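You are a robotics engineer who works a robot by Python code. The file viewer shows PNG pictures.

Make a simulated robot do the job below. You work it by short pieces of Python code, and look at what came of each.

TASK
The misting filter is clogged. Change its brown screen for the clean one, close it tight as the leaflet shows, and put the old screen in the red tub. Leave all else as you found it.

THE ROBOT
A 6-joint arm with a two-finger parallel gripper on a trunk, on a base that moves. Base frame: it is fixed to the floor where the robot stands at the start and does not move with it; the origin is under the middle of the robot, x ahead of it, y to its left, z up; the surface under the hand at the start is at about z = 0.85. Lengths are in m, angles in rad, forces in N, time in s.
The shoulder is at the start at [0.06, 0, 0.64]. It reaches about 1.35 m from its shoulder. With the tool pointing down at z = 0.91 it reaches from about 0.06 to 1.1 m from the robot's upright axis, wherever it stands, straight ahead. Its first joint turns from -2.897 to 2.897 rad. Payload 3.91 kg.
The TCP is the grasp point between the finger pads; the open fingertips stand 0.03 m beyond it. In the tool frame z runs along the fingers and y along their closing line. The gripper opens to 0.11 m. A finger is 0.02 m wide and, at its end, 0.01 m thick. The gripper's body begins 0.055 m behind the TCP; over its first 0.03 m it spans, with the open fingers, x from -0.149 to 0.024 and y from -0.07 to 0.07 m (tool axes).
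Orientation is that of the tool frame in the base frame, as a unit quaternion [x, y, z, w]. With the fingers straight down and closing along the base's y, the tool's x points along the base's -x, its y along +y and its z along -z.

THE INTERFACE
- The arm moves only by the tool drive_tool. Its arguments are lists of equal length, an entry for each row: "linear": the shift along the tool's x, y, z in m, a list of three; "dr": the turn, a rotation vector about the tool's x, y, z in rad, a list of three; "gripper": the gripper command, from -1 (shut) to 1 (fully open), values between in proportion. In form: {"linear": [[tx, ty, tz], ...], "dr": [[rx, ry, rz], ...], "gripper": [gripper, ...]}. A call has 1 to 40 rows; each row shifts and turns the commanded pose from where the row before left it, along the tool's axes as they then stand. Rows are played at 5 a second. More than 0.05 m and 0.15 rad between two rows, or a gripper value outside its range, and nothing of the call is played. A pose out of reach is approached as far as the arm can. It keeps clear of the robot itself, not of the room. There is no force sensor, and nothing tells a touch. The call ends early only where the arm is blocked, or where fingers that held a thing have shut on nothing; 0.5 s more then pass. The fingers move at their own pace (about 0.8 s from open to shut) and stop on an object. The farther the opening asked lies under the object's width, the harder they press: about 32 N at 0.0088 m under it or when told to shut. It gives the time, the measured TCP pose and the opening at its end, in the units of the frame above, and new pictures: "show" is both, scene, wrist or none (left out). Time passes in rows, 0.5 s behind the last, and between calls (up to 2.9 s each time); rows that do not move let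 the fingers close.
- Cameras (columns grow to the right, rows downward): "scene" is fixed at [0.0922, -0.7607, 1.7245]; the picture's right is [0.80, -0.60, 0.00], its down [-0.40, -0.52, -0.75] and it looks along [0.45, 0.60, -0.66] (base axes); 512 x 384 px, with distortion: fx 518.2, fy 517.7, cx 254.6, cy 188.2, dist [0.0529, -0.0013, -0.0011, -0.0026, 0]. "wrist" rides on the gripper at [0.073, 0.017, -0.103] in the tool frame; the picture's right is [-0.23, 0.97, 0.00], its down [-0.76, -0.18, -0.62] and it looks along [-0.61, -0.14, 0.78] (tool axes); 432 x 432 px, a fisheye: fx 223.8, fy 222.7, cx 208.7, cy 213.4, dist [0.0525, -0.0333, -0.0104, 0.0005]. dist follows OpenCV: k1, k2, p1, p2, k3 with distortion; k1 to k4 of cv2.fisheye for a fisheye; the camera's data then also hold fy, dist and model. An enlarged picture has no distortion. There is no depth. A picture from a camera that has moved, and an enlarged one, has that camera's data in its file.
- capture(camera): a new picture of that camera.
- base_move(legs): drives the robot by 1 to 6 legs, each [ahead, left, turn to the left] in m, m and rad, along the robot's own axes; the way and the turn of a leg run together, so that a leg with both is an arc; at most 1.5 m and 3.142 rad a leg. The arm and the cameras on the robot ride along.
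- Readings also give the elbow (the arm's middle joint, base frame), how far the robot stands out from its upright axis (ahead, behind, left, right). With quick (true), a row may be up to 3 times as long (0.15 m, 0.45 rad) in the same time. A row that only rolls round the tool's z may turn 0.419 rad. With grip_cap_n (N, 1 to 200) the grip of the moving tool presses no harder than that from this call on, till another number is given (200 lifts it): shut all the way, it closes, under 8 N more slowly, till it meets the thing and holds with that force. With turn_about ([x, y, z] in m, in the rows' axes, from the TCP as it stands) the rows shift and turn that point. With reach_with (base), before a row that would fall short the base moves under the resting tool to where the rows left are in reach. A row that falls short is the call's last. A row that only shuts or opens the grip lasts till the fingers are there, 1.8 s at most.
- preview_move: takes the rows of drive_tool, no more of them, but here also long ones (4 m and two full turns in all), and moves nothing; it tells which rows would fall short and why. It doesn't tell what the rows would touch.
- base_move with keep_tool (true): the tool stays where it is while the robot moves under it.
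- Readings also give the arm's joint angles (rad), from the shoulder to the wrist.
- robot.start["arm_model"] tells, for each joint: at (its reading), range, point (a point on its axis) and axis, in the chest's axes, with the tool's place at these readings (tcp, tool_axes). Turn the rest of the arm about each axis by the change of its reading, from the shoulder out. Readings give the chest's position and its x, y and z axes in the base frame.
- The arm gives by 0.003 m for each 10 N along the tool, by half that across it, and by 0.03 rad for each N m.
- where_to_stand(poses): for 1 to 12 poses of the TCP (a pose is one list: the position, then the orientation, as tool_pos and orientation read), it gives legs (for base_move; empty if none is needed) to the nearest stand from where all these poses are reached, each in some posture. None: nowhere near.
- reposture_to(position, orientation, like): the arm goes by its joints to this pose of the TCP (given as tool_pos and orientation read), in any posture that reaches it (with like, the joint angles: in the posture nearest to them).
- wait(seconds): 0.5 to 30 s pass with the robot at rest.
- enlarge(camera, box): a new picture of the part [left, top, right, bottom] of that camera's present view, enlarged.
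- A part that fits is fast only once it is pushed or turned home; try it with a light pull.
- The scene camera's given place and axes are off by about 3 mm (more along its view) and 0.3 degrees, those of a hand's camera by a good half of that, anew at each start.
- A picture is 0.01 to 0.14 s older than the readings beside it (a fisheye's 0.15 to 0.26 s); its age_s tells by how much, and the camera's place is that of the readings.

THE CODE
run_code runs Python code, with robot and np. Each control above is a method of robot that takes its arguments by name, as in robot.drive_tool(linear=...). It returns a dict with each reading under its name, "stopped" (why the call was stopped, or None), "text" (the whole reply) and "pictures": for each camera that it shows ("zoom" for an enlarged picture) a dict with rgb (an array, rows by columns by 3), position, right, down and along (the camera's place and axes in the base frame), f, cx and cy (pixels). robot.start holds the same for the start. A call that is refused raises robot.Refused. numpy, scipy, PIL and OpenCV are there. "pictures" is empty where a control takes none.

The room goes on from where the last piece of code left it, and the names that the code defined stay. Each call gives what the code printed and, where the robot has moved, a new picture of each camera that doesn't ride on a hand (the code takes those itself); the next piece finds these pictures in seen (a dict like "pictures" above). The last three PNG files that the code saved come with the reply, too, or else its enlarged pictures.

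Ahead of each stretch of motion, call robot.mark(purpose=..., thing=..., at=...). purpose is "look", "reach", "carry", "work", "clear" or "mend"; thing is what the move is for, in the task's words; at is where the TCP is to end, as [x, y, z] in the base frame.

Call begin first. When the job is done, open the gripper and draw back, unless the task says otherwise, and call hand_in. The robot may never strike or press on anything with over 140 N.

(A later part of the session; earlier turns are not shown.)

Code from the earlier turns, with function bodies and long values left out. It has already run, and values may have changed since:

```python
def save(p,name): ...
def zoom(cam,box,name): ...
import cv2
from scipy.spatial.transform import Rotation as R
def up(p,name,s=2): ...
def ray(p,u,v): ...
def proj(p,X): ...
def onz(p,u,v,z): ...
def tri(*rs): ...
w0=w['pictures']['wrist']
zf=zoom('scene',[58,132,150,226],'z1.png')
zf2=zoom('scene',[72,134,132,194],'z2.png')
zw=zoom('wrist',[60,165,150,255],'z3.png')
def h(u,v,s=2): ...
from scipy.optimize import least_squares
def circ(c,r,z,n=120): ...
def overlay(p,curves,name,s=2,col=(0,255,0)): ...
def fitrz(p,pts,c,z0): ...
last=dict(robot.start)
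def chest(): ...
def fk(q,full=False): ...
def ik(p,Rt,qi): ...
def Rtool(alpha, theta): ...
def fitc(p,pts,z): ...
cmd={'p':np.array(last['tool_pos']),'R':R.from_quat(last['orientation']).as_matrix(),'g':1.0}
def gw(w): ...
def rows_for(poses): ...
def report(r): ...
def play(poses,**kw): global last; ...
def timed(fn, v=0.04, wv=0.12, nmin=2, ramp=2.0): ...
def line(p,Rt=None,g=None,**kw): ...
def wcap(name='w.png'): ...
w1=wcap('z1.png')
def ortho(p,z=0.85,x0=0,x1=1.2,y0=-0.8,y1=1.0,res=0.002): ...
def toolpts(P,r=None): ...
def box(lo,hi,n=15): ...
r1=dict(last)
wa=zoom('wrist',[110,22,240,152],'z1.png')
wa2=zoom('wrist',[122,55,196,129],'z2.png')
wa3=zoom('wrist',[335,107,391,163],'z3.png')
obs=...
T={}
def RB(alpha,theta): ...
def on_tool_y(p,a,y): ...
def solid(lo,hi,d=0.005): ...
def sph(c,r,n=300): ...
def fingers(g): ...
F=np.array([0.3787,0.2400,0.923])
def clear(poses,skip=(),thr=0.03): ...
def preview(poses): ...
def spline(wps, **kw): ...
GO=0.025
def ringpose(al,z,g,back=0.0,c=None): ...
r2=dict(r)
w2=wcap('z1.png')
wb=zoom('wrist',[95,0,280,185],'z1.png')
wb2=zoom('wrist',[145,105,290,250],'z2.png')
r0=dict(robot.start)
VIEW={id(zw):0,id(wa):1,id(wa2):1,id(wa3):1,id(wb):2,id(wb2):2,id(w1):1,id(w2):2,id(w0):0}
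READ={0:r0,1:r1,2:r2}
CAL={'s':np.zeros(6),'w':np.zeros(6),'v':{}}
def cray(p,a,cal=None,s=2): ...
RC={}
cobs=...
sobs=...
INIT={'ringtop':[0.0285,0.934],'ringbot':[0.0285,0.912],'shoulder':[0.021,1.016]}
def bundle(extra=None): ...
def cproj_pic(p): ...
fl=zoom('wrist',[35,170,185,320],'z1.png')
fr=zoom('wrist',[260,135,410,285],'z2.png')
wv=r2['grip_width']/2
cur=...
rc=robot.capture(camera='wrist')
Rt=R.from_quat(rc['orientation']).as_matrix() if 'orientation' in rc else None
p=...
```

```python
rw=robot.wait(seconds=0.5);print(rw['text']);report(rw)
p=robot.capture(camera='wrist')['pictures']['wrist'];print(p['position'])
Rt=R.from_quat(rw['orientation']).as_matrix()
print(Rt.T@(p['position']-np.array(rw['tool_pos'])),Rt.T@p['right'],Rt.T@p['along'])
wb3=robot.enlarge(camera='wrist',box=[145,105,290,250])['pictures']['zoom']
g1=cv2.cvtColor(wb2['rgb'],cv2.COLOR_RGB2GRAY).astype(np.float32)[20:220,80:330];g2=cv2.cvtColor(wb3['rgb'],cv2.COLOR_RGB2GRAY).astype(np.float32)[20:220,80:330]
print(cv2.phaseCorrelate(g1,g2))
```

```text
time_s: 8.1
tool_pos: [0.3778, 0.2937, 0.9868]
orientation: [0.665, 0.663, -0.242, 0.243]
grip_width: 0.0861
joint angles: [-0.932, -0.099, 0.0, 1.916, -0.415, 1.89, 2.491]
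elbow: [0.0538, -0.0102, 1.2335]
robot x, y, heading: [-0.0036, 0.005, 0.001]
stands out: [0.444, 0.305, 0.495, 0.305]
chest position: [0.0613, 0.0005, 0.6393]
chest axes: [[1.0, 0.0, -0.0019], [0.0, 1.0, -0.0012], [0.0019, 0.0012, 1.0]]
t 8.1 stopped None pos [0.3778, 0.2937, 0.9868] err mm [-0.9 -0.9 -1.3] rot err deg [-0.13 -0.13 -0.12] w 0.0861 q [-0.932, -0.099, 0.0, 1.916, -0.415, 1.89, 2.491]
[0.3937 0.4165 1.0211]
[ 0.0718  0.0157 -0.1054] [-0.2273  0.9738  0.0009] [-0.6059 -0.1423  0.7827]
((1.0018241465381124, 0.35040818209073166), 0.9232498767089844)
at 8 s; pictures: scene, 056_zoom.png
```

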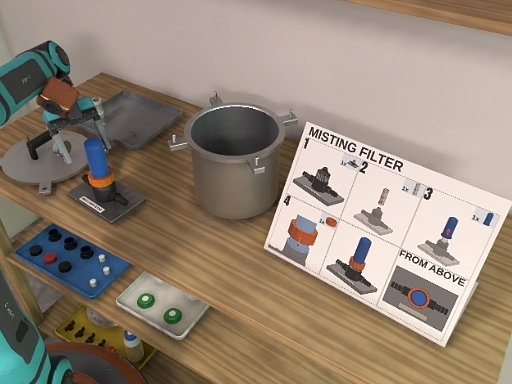

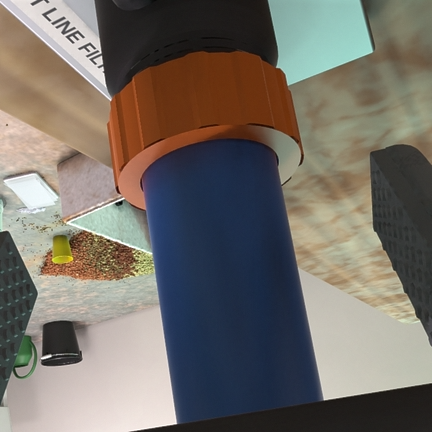

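```python
SV=np.array([.0001]*3+[.0003]*3)
def bundle(extra=None,quiet=False):
    names=list(obs);cn=list(cobs);sn=list(sobs);vs=sorted(READ)
    x0=np.r_[F[:2],np.zeros(12+6*len(vs)),np.ravel([T[k] for k in names]),np.ravel([INIT[k] for k in cn]),[0.021]*len(sn)]
    def un(x):
        cal={'s':x[2:8],'w':x[8:14],'v':{k:x[14+6*i:20+6*i] for i,k in enumerate(vs)}};j=14+6*len(vs)
        Pn=x[j:j+3*len(names)].reshape(-1,3);j+=3*len(names);C=x[j:j+2*len(cn)].reshape(-1,2);j+=2*len(cn)
        return x[:2],cal,Pn,C,x[j:]
    def res(x):
        c,cal,Pn,C,S=un(x);out=[cal['s']/np.array([.004]*3+[.005]*3),cal['w']/np.array([.0015]*3+[.003]*3)]
        for k in vs: out.append(cal['v'][k]/SV)
        for n,X in zip(names,Pn):
            for p,a in obs[n]:
                o,d=cray(p,a,cal);out.append(np.cross(X-o,d)/(0.0006 if n[0]=='c' else 0.00025))
        pl=[i for i,n in enumerate(names) if n[0] in 'cl'];out.append((Pn[pl,2]-Pn[pl,2].mean())/0.0004)
        out.append((Pn[:4,:2].mean(0)-c)/0.0005)
        for n,(rr,zz) in zip(cn,C):
            for p,pts in cobs[n]:
                for a in pts:
                    o,d=cray(p,a,cal);X=o+d*(zz-o[2])/d[2];out.append([(np.linalg.norm(X[:2]-c)-rr)/0.0005])
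        for n,rr in zip(sn,S):
            for p,pts in sobs[n]:
                for a in pts:
                    o,d=cray(p,a,cal);e=c-o[:2];out.append([(abs(e[0]*d[1]-e[1]*d[0])/np.hypot(d[0],d[1])-rr)/0.0003])
        if extra: out.append(extra(c,cal))
        return np.concatenate(out)
    s=least_squares(res,x0,x_scale=0.001);c,cal,Pn,C,S=un(s.x);sd=np.sqrt(np.diag(np.linalg.inv(s.jac.T@s.jac)))
    print('axis',c,'sd',sd[:2],'cost',round(2*s.cost,1),len(s.fun));print(cal['s'],cal['w'],sd[8:14]);print(dict(zip(names,Pn)));print(dict(zip(cn,C)),dict(zip(sn,S)))
    if extra: print('extra',extra(c,cal))
    CAL.update(cal);return c
rt=np.array([-0.228,0.9737,-0.0003]);al=np.array([-0.6067,-0.1419,0.7822]);al/=np.linalg.norm(al);rt-=al*(rt@al);rt/=np.linalg.norm(rt)
CT=np.stack([rt,np.cross(al,rt),al],1);CO=np.array([0.073,0.017,-0.1033])
def toolof(p):
    Rt=R.from_matrix(np.stack([p['right'],p['down'],p['along']],1)@CT.T).as_matrix();return p['position']-Rt@CO,Rt
def tray_(p,a,cal=None):
    o,d=cray(p,a,cal);tp,Rt=toolof(p);return Rt.T@(o-tp),Rt.T@d
def onx(p,a,x,cal=None):
    o,d=tray_(p,a,cal);return o+d*(x-o[0])/d[0]
pairs=[((285,581),(423,573),0.0225),((542,543),(100,620),0.0225),((689,101),(59,217),0.01),((733,195),(63,319),-0.01)]
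def extra(c,cal):
    out=[]
    for a,b,x in pairs:
        A=onx(fl,a,x,cal);B=onx(fr,b,x,cal);out+=[(A[1]+B[1])/2/0.0003,(A[2]-B[2])/0.0006]
    return np.array(out)
c=bundle();c=bundle(extra)
for a,b,x in pairs: print(onx(fl,a,x),onx(fr,b,x))
tp,Rt=toolof(p);print(tp-cmd['p'],np.degrees(R.from_matrix(Rt@cmd['R'].T).as_rotvec()))
```

```text
axis [0.381  0.2406] sd [0.0006 0.0006] cost 74.3 183
[ 0.0003  0.0063 -0.0015  0.0045 -0.0031  0.0006] [-0.003  -0.0004  0.0011  0.0008 -0.0002  0.0019] [0.0006 0.0007 0.0013 0.0013 0.0015 0.0007]
{'cFR': array([0.3504, 0.1456, 0.8663]), 'cFL': array([0.3076, 0.3084, 0.8662]), 'cBR': array([0.4542, 0.1725, 0.8666]), 'cBL': array([0.4127, 0.3358, 0.8667]), 'l1': array([0.3225, 0.2671, 0.8667]), 'l2': array([0.3362, 0.2707, 0.8671]), 'l3': array([0.3563, 0.1927, 0.8672]), 'l4': array([0.343 , 0.1895, 0.8669])}
{'ringtop': array([0.0287, 0.9384]), 'ringbot': array([0.0291, 0.9166]), 'shoulder': array([0.0211, 1.0205])} {'bowl': np.float64(0.02094679365059443)}
axis [0.3806 0.2402] sd [0.0002 0.0004] cost 78.1 191
[ 0.0001  0.0059 -0.0017  0.004  -0.0028  0.0007] [-0.0027 -0.0008  0.0019  0.0007  0.0002  0.0017] [0.0004 0.0002 0.0009 0.0011 0.0014 0.0007]
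{'cFR': array([0.3499, 0.1452, 0.8653]), 'cFL': array([0.3071, 0.308 , 0.8651]), 'cBR': array([0.4539, 0.172 , 0.8656]), 'cBL': array([0.4123, 0.3354, 0.8657]), 'l1': array([0.3221, 0.2667, 0.8657]), 'l2': array([0.3358, 0.2703, 0.866 ]), 'l3': array([0.3559, 0.1923, 0.8662]), 'l4': array([0.3425, 0.1891, 0.8659])}
{'ringtop': array([0.0287, 0.9374]), 'ringbot': array([0.0291, 0.9156]), 'shoulder': array([0.0211, 1.0196])} {'bowl': np.float64(0.020955529948649968)}
extra [ 0.0408 -0.2186  0.0028 -0.1321  0.8742 -0.0815 -0.5906  1.4195]
[ 0.0225 -0.0466 -0.0648] [ 0.0225  0.0466 -0.0646]
[ 0.0225 -0.0256 -0.0647] [ 0.0225  0.0256 -0.0646]
[ 0.01   -0.0433  0.0272] [0.01   0.0438 0.0272]
[-0.01   -0.0441  0.0286] [-0.01    0.0438  0.0278]
[-0.0022 -0.0005  0.0009] [-0.064  -0.065  -0.1291]
at 8 s; pictures: none, as the robot has not moved
```

```python
F=np.array([0.3806,0.2402,0.9275])
cmd['p']=cmd['p']+np.array([-0.0022,-0.0005,0.0010])
tg=ringpose(90,F[2],gw(0.075))
robot.mark(purpose='reach',thing='ring nut of the misting filter',at=tg[0].tolist())
P=line(*tg,v=0.02)
P.append((tg[0],tg[1],-1))
r=play(P)
NV=[2]
def wview(box=None,name='z1.png',new=True):
    if new: NV[0]+=1
    p=robot.capture(camera='wrist')['pictures']['wrist'] if box is None else robot.enlarge(camera='wrist',box=box)['pictures']['zoom']
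    VIEW[id(p)]=NV[0];READ[NV[0]]=dict(last);KEEP.append(p)
    if name: up(p,name)
    if new:
        tp,Rt=toolof(p);print('view',NV[0],'true-cmd mm',np.round((tp-cmd['p'])*1000,1),np.round(np.degrees(R.from_matrix(Rt@cmd['R'].T).as_rotvec()),2))
    return p
KEEP=[]
g1=wview([110,90,320,300],'z1.png')
s1=zoom('scene',[40,90,170,225],'z2.png');up(s1,'z2.png')
```

```text
t 10.5 stopped None pos [0.3822, 0.2567, 0.9463] err mm [ 1.6  0.4 -0.4] rot err deg [-0.46  0.05 -0.1 ] w 0.057 q [-0.881, -0.129, 0.0, 2.023, -0.436, 1.805, 2.477]
view 3 true-cmd mm [0.2 0.6 0.1] [-0.32  0.16 -0.29]
at 11 s; pictures: scene, z1.png, z2.png
```

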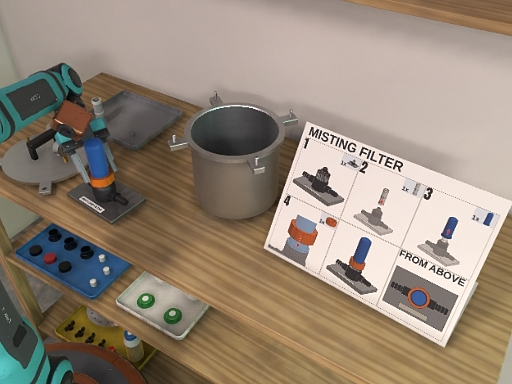

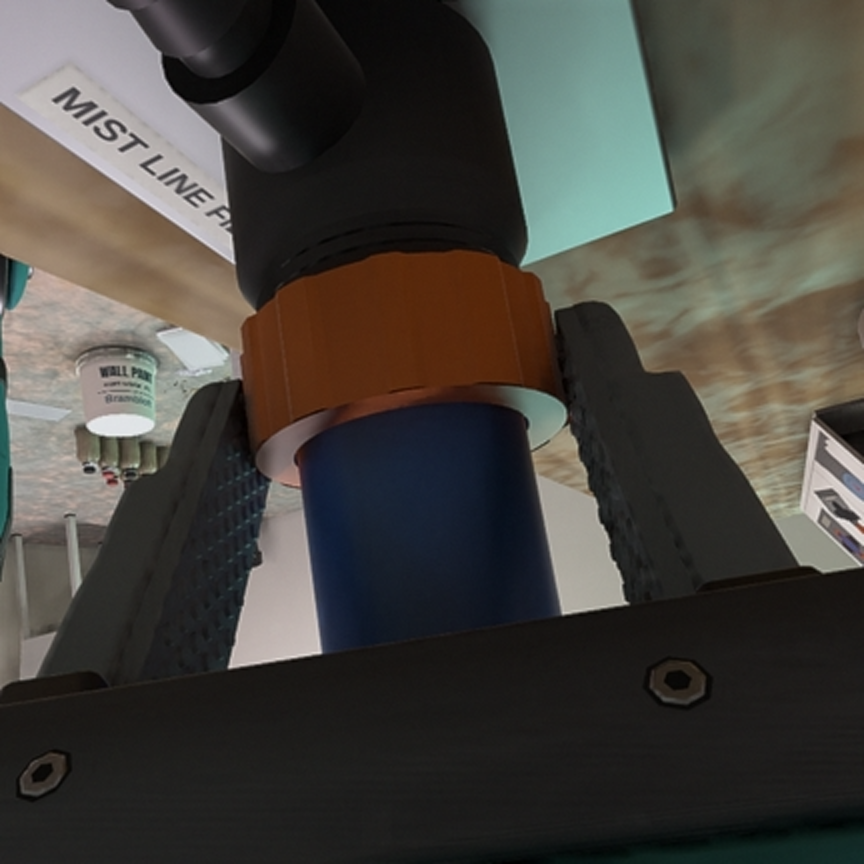

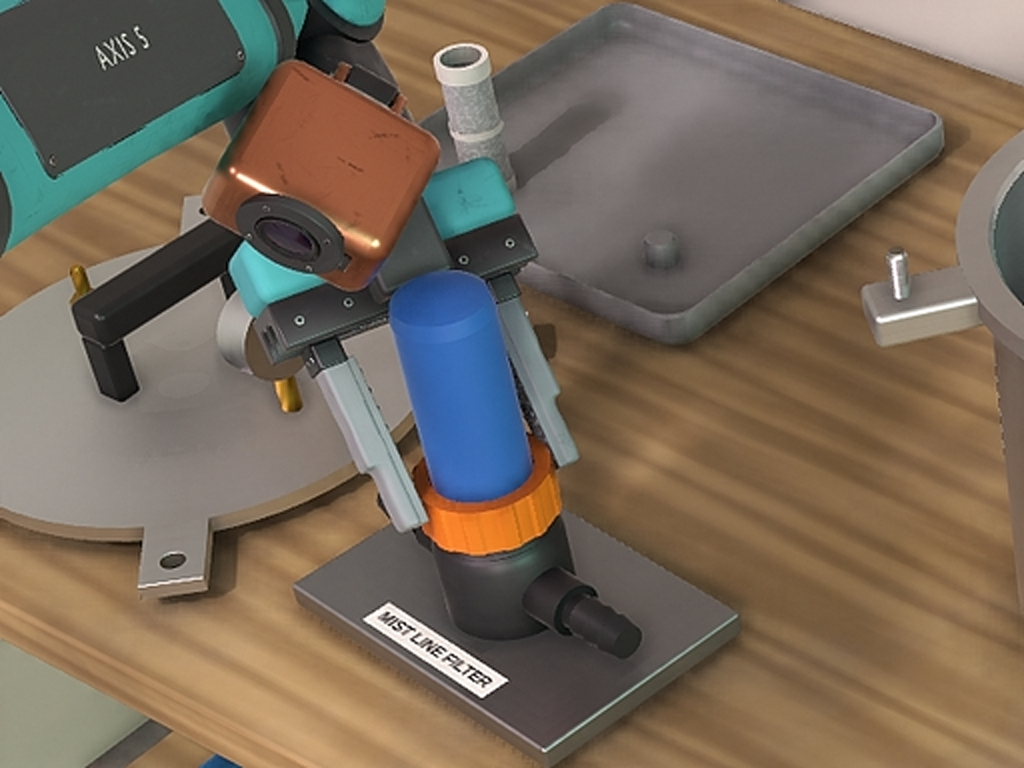

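```python
PITCH=0.003
def orbit(a0,a1,z0,z1,g0,g1=None,c=None,wv=0.135,**kw):
    g1=g0 if g1 is None else g1
    return timed(lambda s:ringpose(a0+(a1-a0)*s,z0+(z1-z0)*s,g0+(g1-g0)*s,c=c),wv=wv,**kw)
robot.mark(purpose='work',thing='ring nut of the misting filter (unscrew)',at=ringpose(280,F[2]+0.0016,0)[0].tolist())
r=play(orbit(90,135,F[2],F[2]+PITCH*45/360,-1,wv=0.1))
g2=wview([110,90,320,300],'z1.png')
s2=zoom('scene',[40,90,170,225],'z2.png');up(s2,'z2.png')
g2f=wview(None,'z3.png',False)
```

```text
t 12.9 stopped None pos [0.3707, 0.2525, 0.9463] err mm [ 1.5  0.9 -0.7] rot err deg [-0.16 -0.1  -0.11] w 0.057 q [-1.014, -0.298, 0.0, 2.166, -0.684, 1.487, 1.934]
view 4 true-cmd mm [0.4 1.3 1.2] [-0.18 -0.07  0.1 ]
at 13 s; pictures: scene, z1.png, z2.png, z3.png
```

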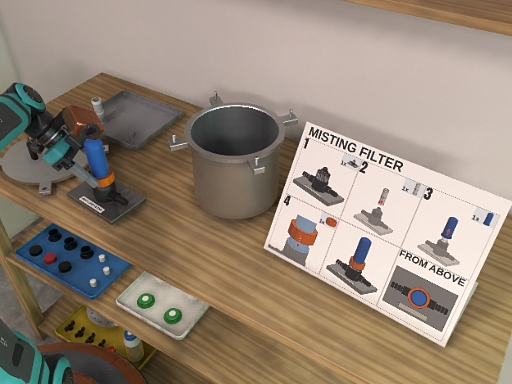

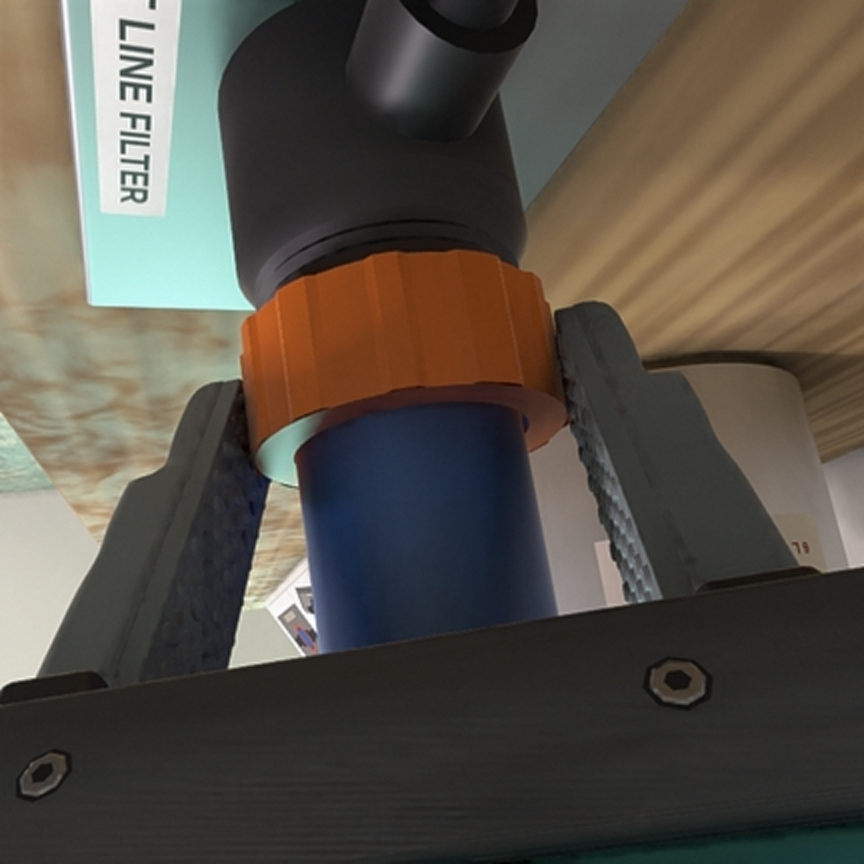

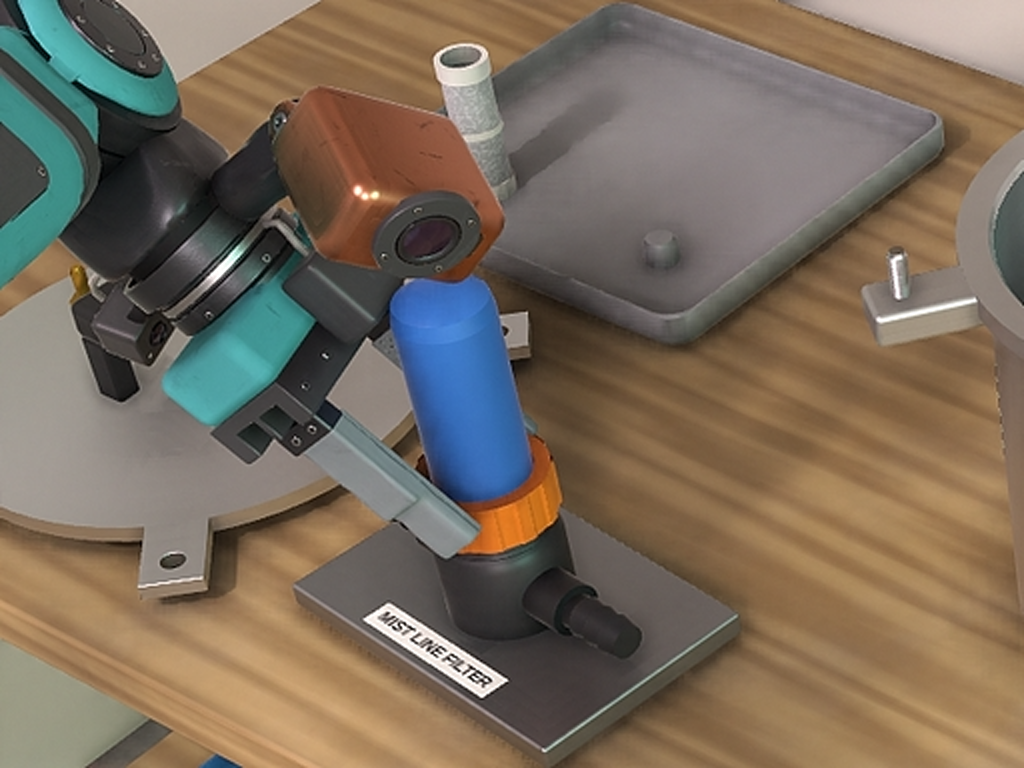

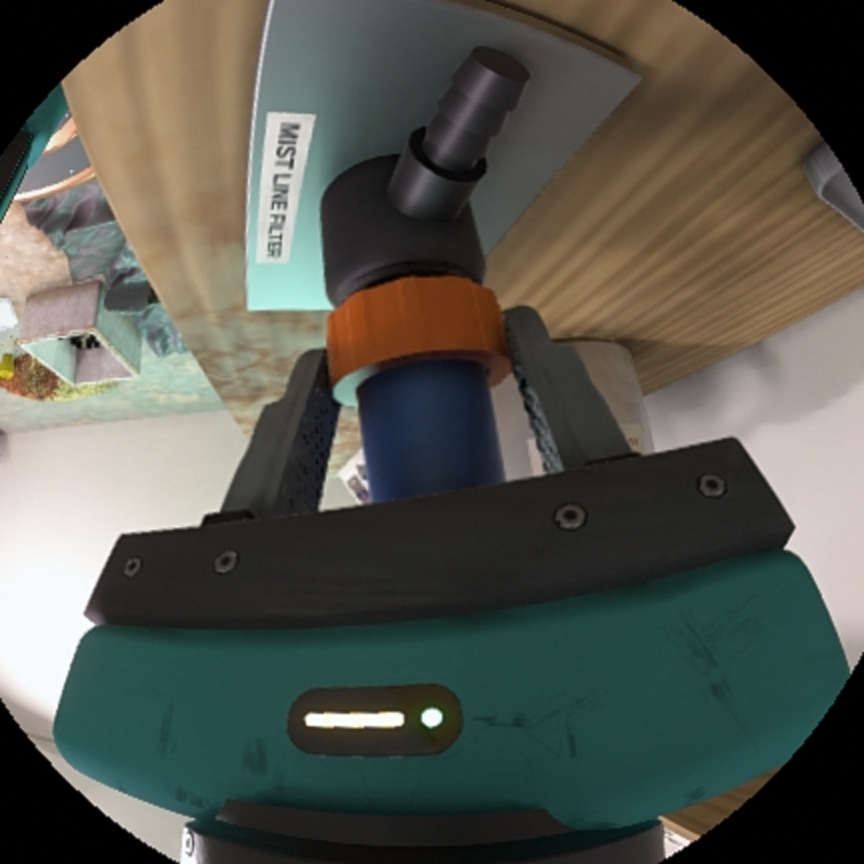

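```python
g2a=wview([100,0,330,170],None,False);g2b=wview([280,140,380,240],'z3.png',False)
z1=F[2]+PITCH*190/360
r=play(orbit(135,280,F[2]+PITCH*45/360,z1,-1))
g3=wview([110,90,320,300],'z1.png')
g3f=wview(None,'z2.png',False)
```

```text
t 17.6 stopped None pos [0.3816, 0.2244, 0.9484] err mm [-1.8  0.   0.2] rot err deg [ 0.18  0.14 -0.37] w 0.0566 q [-0.265, -0.393, 0.0, 2.231, 0.73, 1.309, -1.674]
view 5 true-cmd mm [-2.2 -0.1  0.4] [ 0.3   0.1  -0.18]
at 18 s; pictures: scene, z3.png, z1.png, z2.png
```

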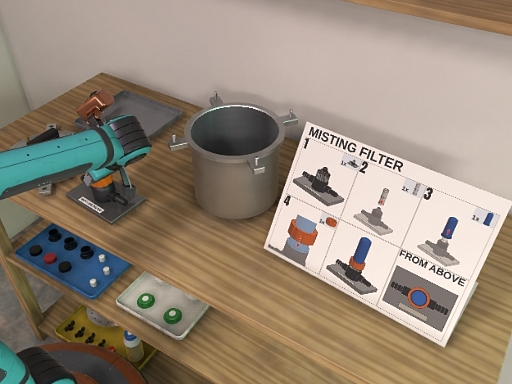

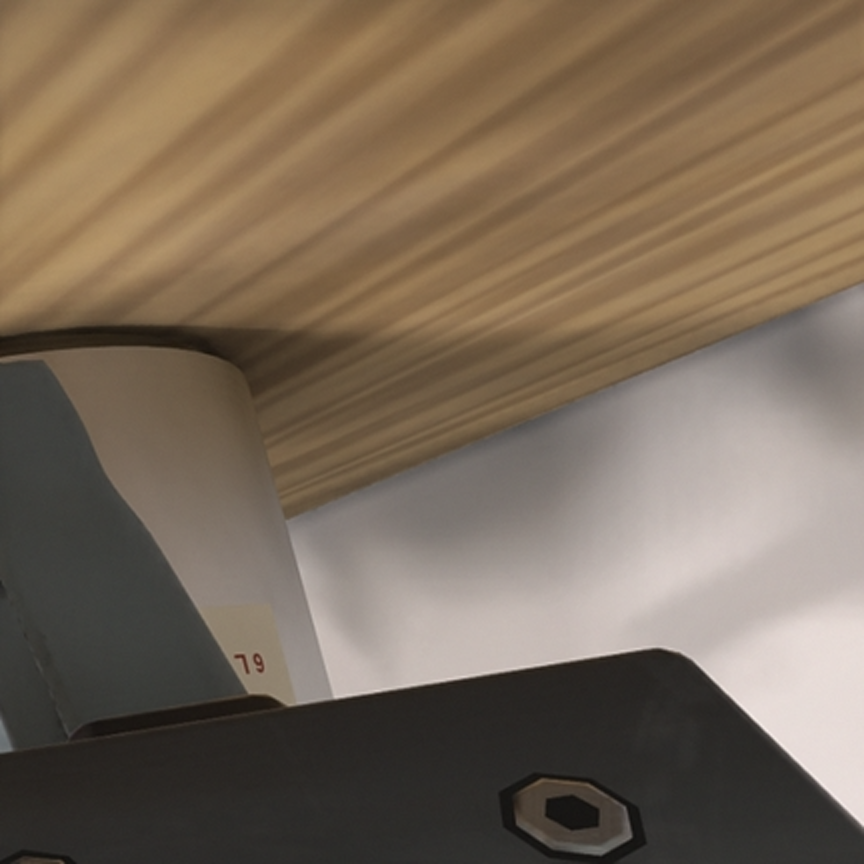

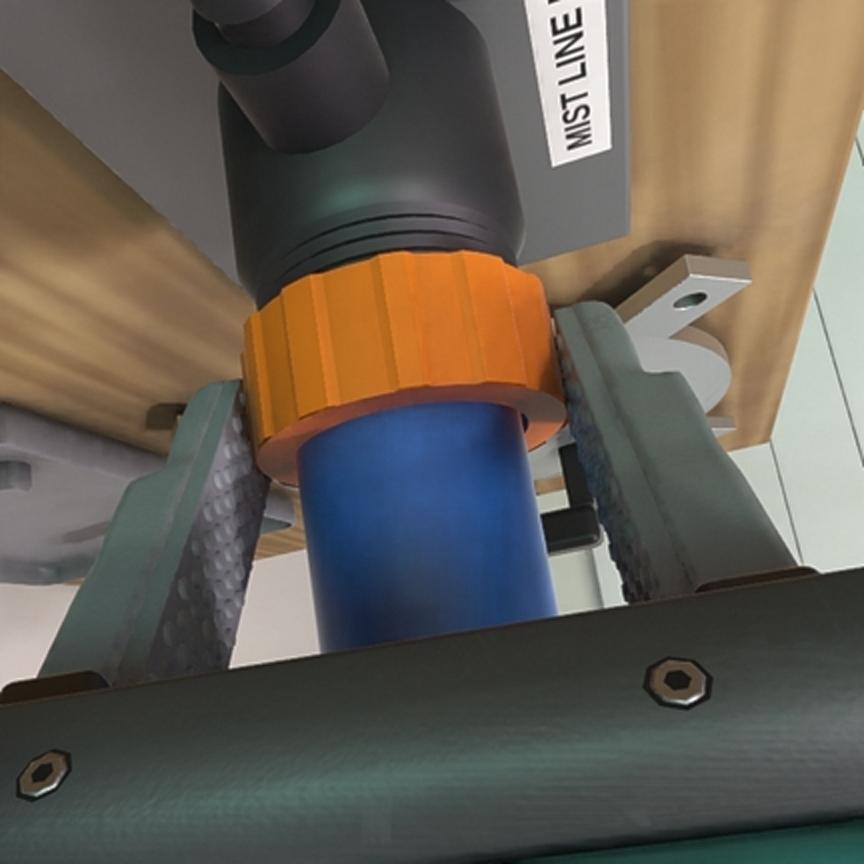

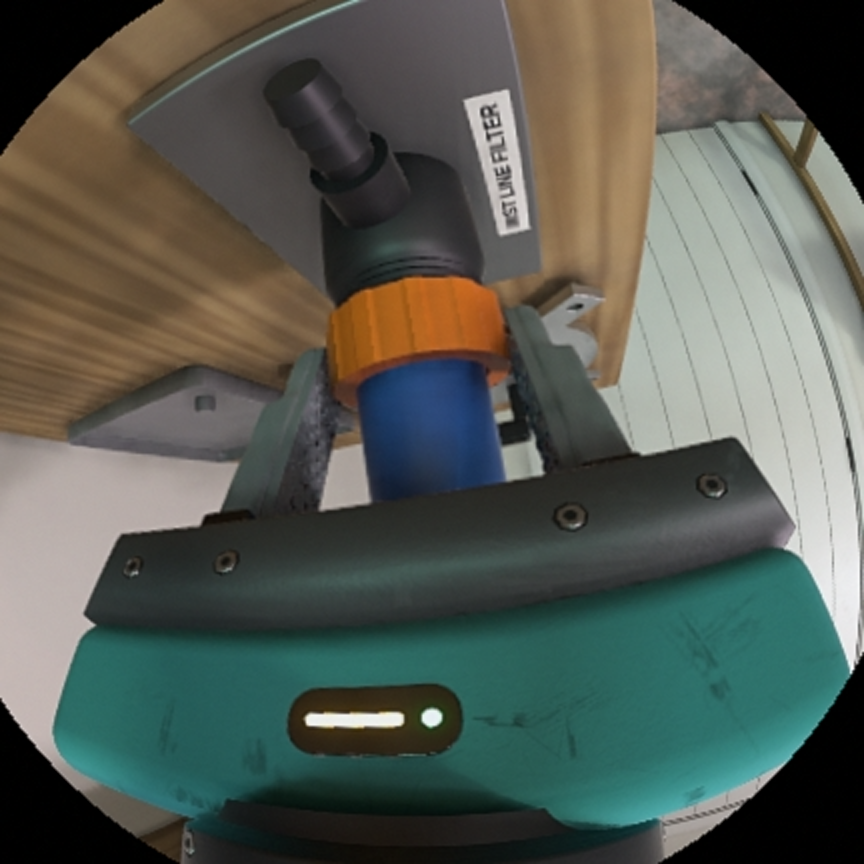

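```python
g3a=wview([200,10,320,150],'z1.png',False);up(g2a,'z2.png')
g3b=wview([50,0,240,130],'z3.png',False)
```

```text
at 18 s; pictures: z1.png, z2.png, z3.png
```

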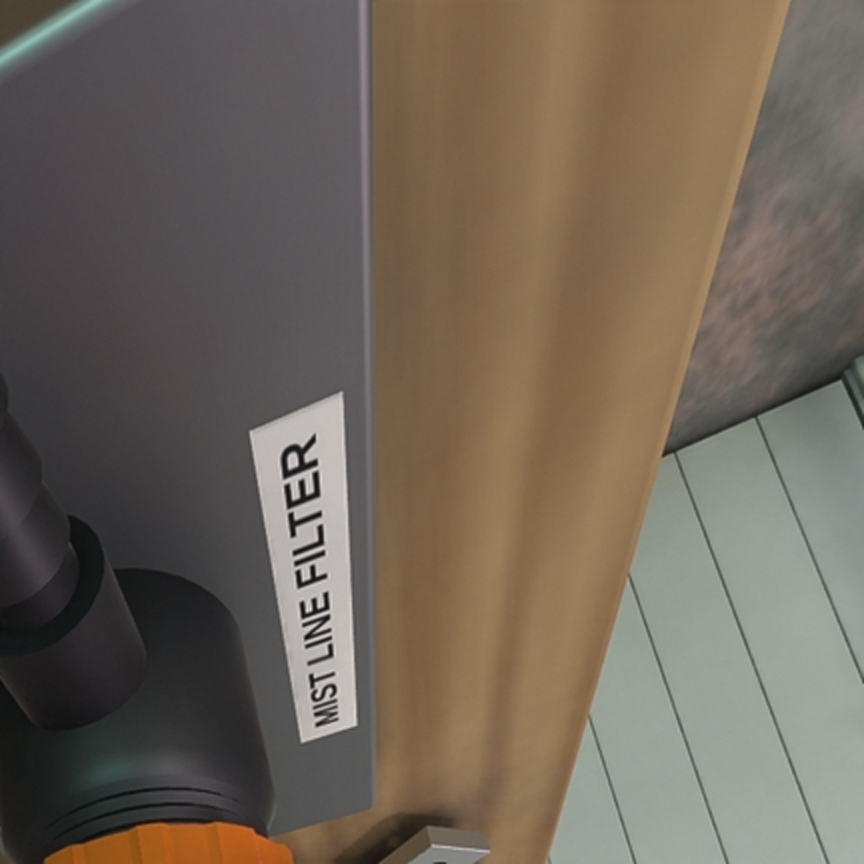

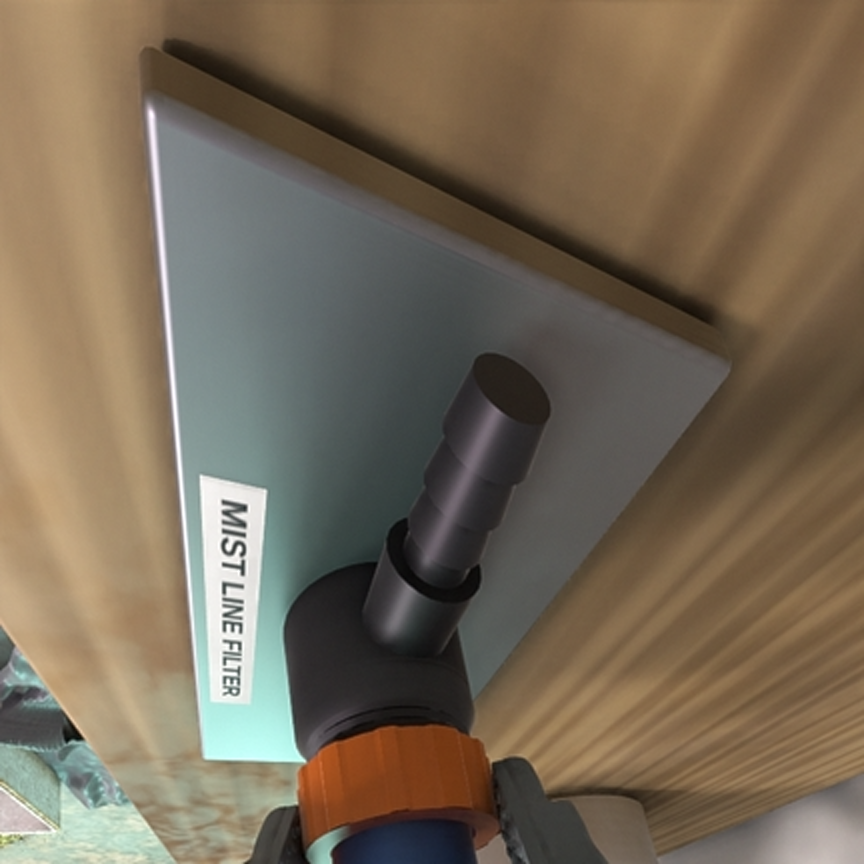

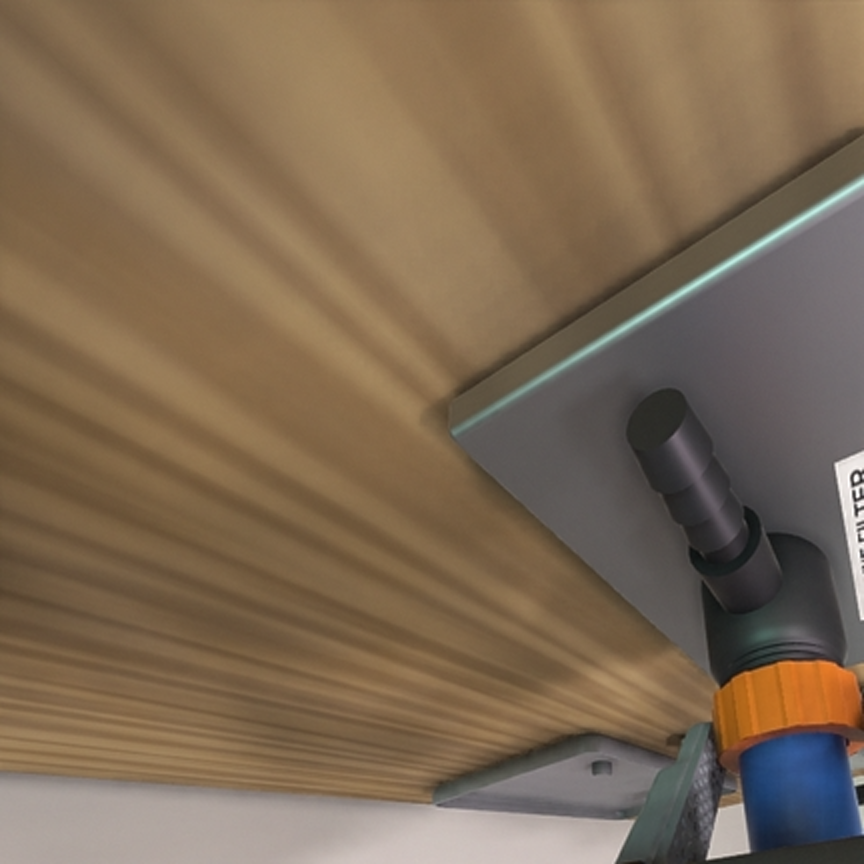

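```python
for k,v in {'l1':[(g3a,(357,725)),(g2a,(199,475)),(g1,(17,95))],'l2':[(g3a,(302,742)),(g2a,(267,489)),(g1,(69,66))],'l3':[(g3a,(249,431)),(g2a,(251,703))],'l4':[(g3a,(343,392)),(g2a,(211,701))],
 'cFL':[(g3a,(374,807)),(g2a,(146,94))],'cFR':[(g2a,(203,760))],'cBL':[(g2a,(732,367))],'cBR':[(g3b,(450,434)),(g1,(676,212))]}.items(): obs[k]+=v
sobs['bowl']+=[(g1,[(302,495),(323,650),(534,455),(560,610)]),(g2,[(299,495),(320,650),(531,455),(557,610)]),(g3,[(301,495),(321,650),(529,455),(555,610)])]
for sv in (0.0001,0.0006):
    SV=np.array([sv]*3+[sv*2.5]*3);c=bundle(extra)
print({k:np.round(v*1000,1) for k,v in CAL['v'].items()})
print('bench z',tri(cray(g2a,(146,47)),cray(wb,(204,453)),cray(zf,(213,520))))
```

```text
axis [0.3801 0.24  ] sd [0.0001 0.0002] cost 303.5 269
[ 0.005   0.0057  0.002   0.0007 -0.003   0.0066] [-0.0033 -0.0018  0.0021  0.0009  0.0031  0.0012] [0.0003 0.0001 0.0006 0.0005 0.001  0.0006]
{'cFR': array([0.3498, 0.1445, 0.865 ]), 'cFL': array([0.3058, 0.307 , 0.8646]), 'cBR': array([0.4534, 0.1727, 0.8654]), 'cBL': array([0.4113, 0.3353, 0.8651]), 'l1': array([0.3212, 0.2657, 0.8652]), 'l2': array([0.3347, 0.2694, 0.8656]), 'l3': array([0.3559, 0.192 , 0.8657]), 'l4': array([0.3424, 0.1885, 0.8656])}
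{'ringtop': array([0.0286, 0.9373]), 'ringbot': array([0.0292, 0.9156]), 'shoulder': array([0.0207, 1.0194])} {'bowl': np.float64(0.020906115911509773)}
extra [-1.3262 -0.3157 -1.4281 -0.1853 -0.9303 -0.2964 -2.4453  1.2491]
axis [0.3804 0.24  ] sd [0.0002 0.0004] cost 197.7 269
[ 0.0039  0.0038  0.0016  0.002  -0.0025  0.0051] [-0.0023 -0.001   0.0023  0.0035 -0.      0.0017] [0.0006 0.0004 0.0008 0.0011 0.0015 0.0014]
{'cFR': array([0.35  , 0.1445, 0.8646]), 'cFL': array([0.3061, 0.3074, 0.8643]), 'cBR': array([0.4538, 0.1723, 0.865 ]), 'cBL': array([0.4116, 0.3355, 0.8646]), 'l1': array([0.3215, 0.266 , 0.8649]), 'l2': array([0.335 , 0.2696, 0.8653]), 'l3': array([0.3561, 0.192 , 0.8652]), 'l4': array([0.3425, 0.1886, 0.8651])}
{'ringtop': array([0.0288, 0.9369]), 'ringbot': array([0.0292, 0.9152]), 'shoulder': array([0.0212, 1.0194])} {'bowl': np.float64(0.020978293643613873)}
extra [ 0.1016 -0.8009 -0.1767 -0.4519  0.3832 -1.0735 -0.9472  0.5945]
{0: array([-0.6,  0.5, -0.4,  1.2,  1.5,  1.9]), 1: array([ 0. ,  0.4, -0.5,  1.5, -0.1,  1.4]), 2: array([0.4, 0. , 0.3, 0.1, 0.9, 2.3]), 3: array([ 0.1, -0.5,  0.4, -0.5, -0.5, -0.1]), 4: array([-0.3, -0.5, -0.1,  0.4, -0.6, -2.6]), 5: array([ 1.1, -0.2,  0.5,  0.8, -0.4, -4.7])}
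bench z (array([0.306 , 0.3084, 0.8535]), [0.0007, 0.0007, 0.0006])
at 18 s; pictures: none, as the robot has not moved
```

```python
s3=zoom('scene',[40,90,170,225],'z2.png');up(s3,'z2.png')
def shift(a,b,u,v,n=16):
    u//=2;v//=2
    A=cv2.cvtColor(a['rgb'],cv2.COLOR_RGB2GRAY).astype(np.float32);B=cv2.cvtColor(b['rgb'],cv2.COLOR_RGB2GRAY).astype(np.float32)
    M=np.array([[1,0,u-n],[0,1,v-n]],np.float32)
    try: cc,M=cv2.findTransformECC(A[v-n:v+n,u-n:u+n],B,M,cv2.MOTION_TRANSLATION,(3,100,1e-5),None,3)
    except Exception as e: return None
    return np.round(M[:,2]-[u-n,v-n],2),round(cc,3)
for uv in [(400,630),(470,670),(735,622),(305,588),(900,320),(170,570)]: print(uv,shift(s1,s2,*uv),shift(s1,s3,*uv))
print(1.35/s1['f'])
for n in ('l1','l2','l3','l4','cFL','cBR'):
    out=[]
    for p,a in obs[n]:
        o,d=cray(p,a);X=o+d*(0.8651-o[2])/d[2];out.append((VIEW.get(id(p),'s'),np.round(X[:2]*1000,1).tolist()))
    print(n,out)
print(last['text'])
```

```text
(400, 630) (array([0.01, 0.02]), 0.998) (array([-2.19,  1.5 ]), 0.99)
(470, 670) (array([-0.03,  0.02]), 0.998) (array([-1.59,  1.17]), 0.993)
(735, 622) (array([-0.12,  0.04]), 0.967) (array([-1.67, -0.2 ]), 0.853)
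(305, 588) (array([0.01, 0.02]), 0.999) (array([-2.62,  1.59]), 0.959)
(900, 320) (array([-0.02,  0.01]), 0.99) (array([0.44, 0.04]), 0.947)
(170, 570) (array([0.06, 0.03]), 0.997) (array([-0.1 ,  0.32]), 0.853)
0.0009132728994723313
l1 [('s', [321.5, 265.6]), (0, [321.9, 266.2]), (1, [321.6, 266.1]), (2, [321.3, 266.6]), (5, [321.1, 265.5]), (4, [321.4, 265.5]), (3, [322.1, 266.5])]
l2 [('s', [335.2, 270.2]), (0, [335.4, 269.4]), (1, [335.1, 269.9]), (2, [335.6, 269.6]), (5, [334.4, 269.2]), (4, [335.0, 269.5]), (3, [334.3, 269.2])]
l3 [('s', [356.1, 192.5]), (0, [355.7, 191.4]), (1, [355.8, 191.6]), (5, [356.5, 192.3]), (4, [356.3, 192.5])]
l4 [('s', [342.4, 188.8]), (0, [342.4, 188.8]), (1, [342.3, 188.2]), (5, [343.0, 188.7]), (4, [342.8, 188.3])]
cFL [('s', [306.0, 305.1]), (0, [306.1, 308.4]), (1, [306.8, 307.3]), (2, [307.3, 308.6]), (5, [305.5, 305.7]), (4, [305.5, 308.1])]
cBR [('s', [454.0, 170.9]), (1, [453.9, 172.5]), (2, [453.2, 171.5]), (5, [454.5, 173.6]), (3, [453.4, 173.4])]
time_s: 17.6
tool_pos: [0.3816, 0.2244, 0.9484]
orientation: [0.717, -0.606, -0.263, -0.221]
grip_width: 0.0566
joint angles: [-0.265, -0.393, 0.0, 2.231, 0.73, 1.309, -1.674]
elbow: [-0.1183, -0.0487, 1.2037]
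joints allow a turn about the tool's z of: [4.538, -1.222]
robot x, y, heading: [-0.0036, 0.005, 0.001]
stands out: [0.464, 0.305, 0.305, 0.305]
chest position: [0.061, -0.0002, 0.6393]
chest axes: [[1.0, -0.0001, -0.0014], [0.0001, 1.0, -0.0002], [0.0014, 0.0002, 1.0]]
at 18 s; pictures: z2.png
```

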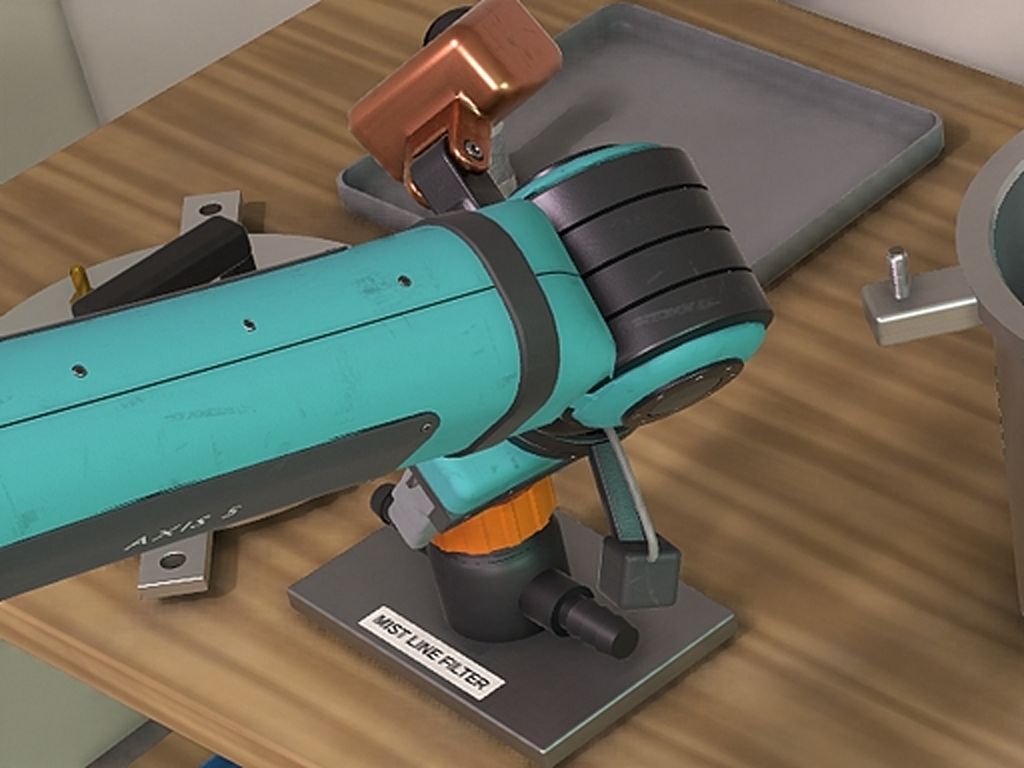

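```python
for k in obs: obs[k]=[(p,a) for p,a in obs[k] if VIEW.get(id(p))!=5]
sobs['bowl']=[(p,a) for p,a in sobs['bowl'] if VIEW.get(id(p))!=5]
READ5=READ.pop(5)
for sv in (0.0001,0.0005):
    SV=np.array([sv]*3+[sv*2.5]*3);c=bundle(extra)
READ[5]=READ5
F0=c.copy();ZP=0.8652
def orth(p,x0,x1,y0,y1,res,z):
    xs=np.arange(x0,x1,res);ys=np.arange(y0,y1,res);X,Y=np.meshgrid(xs,ys)
    q=proj(cproj_pic(p),np.stack([X.ravel(),Y.ravel(),np.full(X.size,z)],1)).astype(np.float32)
    return cv2.remap(cv2.cvtColor(p['rgb'],cv2.COLOR_RGB2GRAY).astype(np.float32),q[:,0].reshape(X.shape),q[:,1].reshape(X.shape),cv2.INTER_CUBIC)
LAB=np.array([tri(*[cray(p,a) for p,a in obs[k]])[0][:2] for k in('l1','l2','l3','l4')])
def plate(p=None,ref=None):
    ref=zf if ref is None else ref
    if p is None: p=robot.enlarge(camera='scene',box=[58,132,150,226])['pictures']['zoom'];KEEP.append(p)
    x0,x1,y0,y1,res=0.28,0.40,0.16,0.30,0.0004
    A=orth(ref,x0,x1,y0,y1,res,ZP);B=orth(p,x0,x1,y0,y1,res,ZP)
    m=np.zeros(A.shape,np.uint8);cv2.fillConvexPoly(m,((LAB-[x0,y0])/res).astype(np.int32),1);m=cv2.dilate(m,np.ones((13,13),np.uint8))
    from scipy.ndimage import map_coordinates,gaussian_filter
    vv,uu=np.nonzero(m);Pw=np.stack([x0+uu*res,y0+vv*res],1)-F0
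    x=PL.copy()
    for sg in (12,5,1.5):
        a=gaussian_filter(A,sg)[vv,uu];a=(a-a.mean())/a.std();Bs=gaussian_filter(B,sg)
        def rs(x):
            c_,s_=np.cos(x[2]),np.sin(x[2]);Q=Pw@np.array([[c_,s_],[-s_,c_]])+F0+x[:2]
            b=map_coordinates(Bs,[(Q[:,1]-y0)/res,(Q[:,0]-x0)/res],order=1,output=float);return (b-b.mean())/b.std()-a
        s=least_squares(rs,x,x_scale=[1e-3,1e-3,2e-2]);x=s.x
    print('plate shift mm',np.round(x[:2]*1000,2),'turn deg',round(np.degrees(x[2]),2),'rms',round(float(np.std(s.fun)),3),'axis',F0+x[:2])
    return x
PL=np.zeros(3)
plate(s1);plate(s2);plate(s3);PL=plate()
plate(g3a,wa);plate(g2a,wa)
def axis_in_tool(p,left,right,rr=0.021):
    # vertical cylinder from its silhouette, world xy
    def rs(c):
        out=[]
        for pts,sg in((left,1),(right,-1)):
            for a in pts:
                o,d=cray(p,a);e=c-o[:2];out.append(abs(e[0]*d[1]-e[1]*d[0])/np.hypot(d[0],d[1])-rr)
        return out
    c=least_squares(rs,F[:2],x_scale=1e-3).x
    tp,Rt=toolof(p);v=CAL['v'].get(VIEW[id(p)],np.zeros(6));G=tp+v[:3]+GO*Rt[:,2];e=np.r_[c-G[:2],0]
    fw=Rt[:,2]*[1,1,0];fw/=np.linalg.norm(fw)
    print('axis',c,'off grip point: fwd',round(e@fw*1000,2),'y',round(e@Rt[:,1]*1000,2));return c
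axis_in_tool(g1,[(302,495),(323,650)],[(534,455),(560,610)]);axis_in_tool(g2,[(299,495),(320,650)],[(531,455),(557,610)]);axis_in_tool(g3,[(301,495),(321,650)],[(529,455),(555,610)]);
```

```text
axis [0.3808 0.2407] sd [0.0001 0.0002] cost 163.6 241
[ 0.0021  0.0055 -0.0002  0.0032 -0.0038  0.0034] [-0.0028 -0.0009  0.0016 -0.0001 -0.0002  0.0017] [0.0003 0.0002 0.0006 0.0007 0.0011 0.0006]
{'cFR': array([0.3505, 0.1455, 0.8657]), 'cFL': array([0.3071, 0.3082, 0.8654]), 'cBR': array([0.4543, 0.1726, 0.8658]), 'cBL': array([0.4122, 0.3362, 0.8658]), 'l1': array([0.3223, 0.2668, 0.866 ]), 'l2': array([0.3358, 0.2706, 0.8665]), 'l3': array([0.3565, 0.1929, 0.8663]), 'l4': array([0.3431, 0.1895, 0.8663])}
{'ringtop': array([0.0287, 0.9379]), 'ringbot': array([0.0291, 0.9162]), 'shoulder': array([0.0209, 1.02  ])} {'bowl': np.float64(0.02099372069197946)}
extra [ 0.0851 -0.0928  0.0412 -0.063   1.1901  0.0242 -0.2926  1.5275]
axis [0.3807 0.2404] sd [0.0002 0.0005] cost 137.4 241
[ 0.0019  0.0038  0.0002  0.0034 -0.0028  0.003 ] [-0.0022 -0.0008  0.0021  0.0014 -0.0003  0.0012] [0.0006 0.0004 0.0009 0.0012 0.0016 0.0014]
{'cFR': array([0.3502, 0.145 , 0.8648]), 'cFL': array([0.3067, 0.3081, 0.8645]), 'cBR': array([0.4542, 0.1722, 0.8649]), 'cBL': array([0.4119, 0.336 , 0.8648]), 'l1': array([0.322 , 0.2665, 0.8651]), 'l2': array([0.3355, 0.2703, 0.8656]), 'l3': array([0.3562, 0.1924, 0.8654]), 'l4': array([0.3427, 0.1891, 0.8653])}
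{'ringtop': array([0.0288, 0.937 ]), 'ringbot': array([0.0292, 0.9153]), 'shoulder': array([0.0212, 1.0195])} {'bowl': np.float64(0.02104471035460385)}
extra [ 0.0775 -0.5484 -0.1896 -0.3133  0.9134 -0.8147 -0.3682  0.852 ]
plate shift mm [-0.2   0.21] turn deg 0.17 rms 0.243 axis [0.3805 0.2406]
plate shift mm [-0.21  0.21] turn deg 0.16 rms 0.212 axis [0.3805 0.2406]
plate shift mm [-2.36  0.26] turn deg 1.08 rms 0.233 axis [0.3784 0.2406]
plate shift mm [-2.35  0.05] turn deg 1.06 rms 0.183 axis [0.3784 0.2404]
plate shift mm [-1.74 -0.06] turn deg 1.44 rms 0.263 axis [0.379  0.2403]
plate shift mm [ 3.16 10.94] turn deg 12.18 rms 1.041 axis [0.3839 0.2513]
axis [0.3808 0.2408] off grip point: fwd -0.35 y 0.26
axis [0.3803 0.241 ] off grip point: fwd -0.42 y -0.36
axis [0.3788 0.2418] off grip point: fwd 1.46 y -0.64
at 18 s; pictures: 076_zoom.png
```

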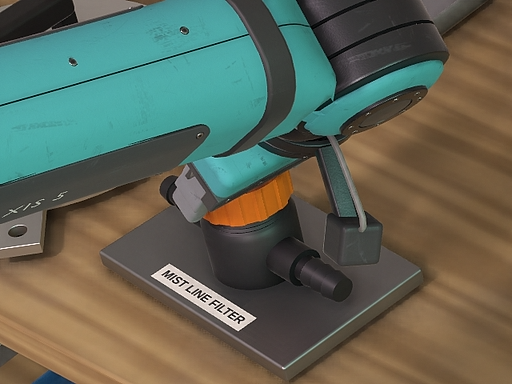

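```python
ZG=z1
robot.mark(purpose='reach',thing='ring nut of the misting filter (new grip for the next stroke)',at=ringpose(90,ZG,0)[0].tolist())
GOPEN=gw(0.072)
r=play([(cmd['p'],cmd['R'],GOPEN)])
g4=wview([110,90,320,300],'z1.png')
PL=plate()
```

```text
t 18.1 stopped None pos [0.3817, 0.2236, 0.9471] err mm [-1.7 -0.8 -1.1] rot err deg [-0.15  0.03 -0.14] w 0.0719 q [-0.267, -0.393, 0.0, 2.231, 0.724, 1.304, -1.676]
view 6 true-cmd mm [-1.5 -0.3 -1.2] [-0.01 -0.07 -0.16]
plate shift mm [-2.35  0.05] turn deg 1.06 rms 0.183 axis [0.3784 0.2404]
at 18 s; pictures: scene, z1.png
```

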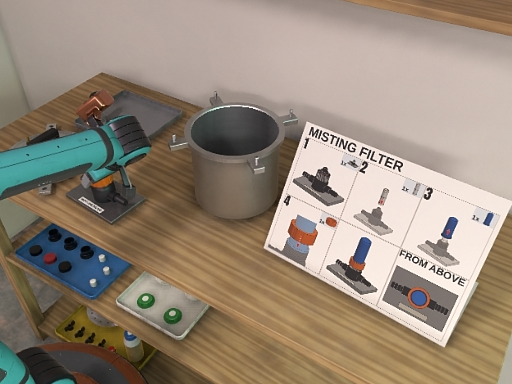

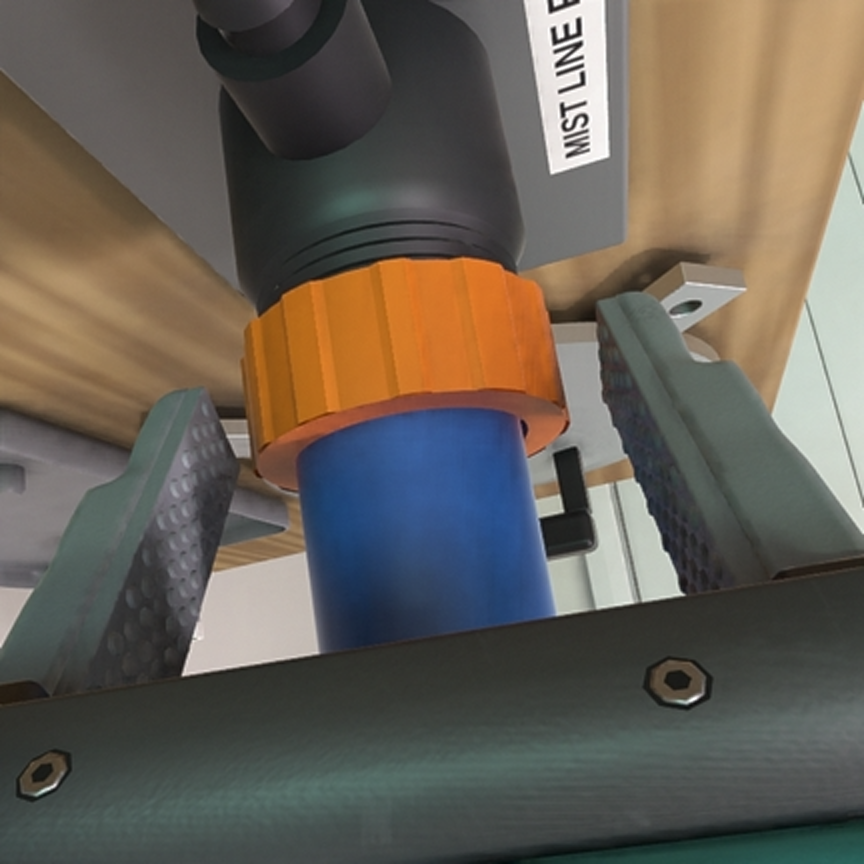

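```python
def orbit(a0,a1,c0,c1,g0,g1=None,wv=0.135,**kw):
    g1=g0 if g1 is None else g1;c0=np.array(c0,float);c1=np.array(c1,float)
    def fn(s):
        c=c0+(c1-c0)*s;return ringpose(a0+(a1-a0)*s,c[2],g0+(g1-g0)*s,c=c)
    return timed(fn,wv=wv,**kw)
def gp(): return cmd['p']+GO*cmd['R'][:,2]
AXs=F0+PL[:2]
r=play(orbit(280,90,gp(),[AXs[0]+0.0003,AXs[1],ZG],GOPEN))
g5=wview([110,90,320,300],'z1.png')
def bowl_edges(p,rows=(495,520,550,580,605)):
    im=cv2.resize(p['rgb'],None,fx=2,fy=2,interpolation=cv2.INTER_CUBIC).astype(int);L=[];Rr=[]
    for v in rows:
        m=(im[v,:,2]>im[v,:,0]*1.35+6)&(im[v,:,2]>im[v,:,1]*1.15);a=b=430
        while m[a-1]: a-=1
        while m[b+1]: b+=1
        L.append((a-.5,v));Rr.append((b+.5,v))
    return L,Rr
for p in (g1,g2,g3,g4,g5):
    e=bowl_edges(p);print(e[0][0],e[1][0]);axis_in_tool(p,*e)
```

```text
t 23.9 stopped None pos [0.3782, 0.257, 0.9477] err mm [-0.5  0.5 -0.5] rot err deg [-0.02 -0.33  0.03] w 0.0719 q [-0.89, -0.136, 0.0, 2.026, -0.435, 1.803, 2.48]
view 7 true-cmd mm [-2.5  0.7  0.7] [-0.02 -0.11  0.03]
(306.5, 495) (526.5, 495)
axis [0.383  0.2319] off grip point: fwd 8.6 y 2.47
(310.5, 495) (520.5, 495)
axis [0.391  0.2236] off grip point: fwd 19.5 y -5.08
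(302.5, 495) (532.5, 495)
axis [0.3784 0.2456] off grip point: fwd 5.3 y -0.88
(301.5, 495) (530.5, 495)
axis [0.3793 0.2456] off grip point: fwd 5.58 y -1.09
(320.5, 495) (543.5, 495)
axis [0.3776 0.234 ] off grip point: fwd 7.09 y 1.35
at 24 s; pictures: scene, z1.png
```

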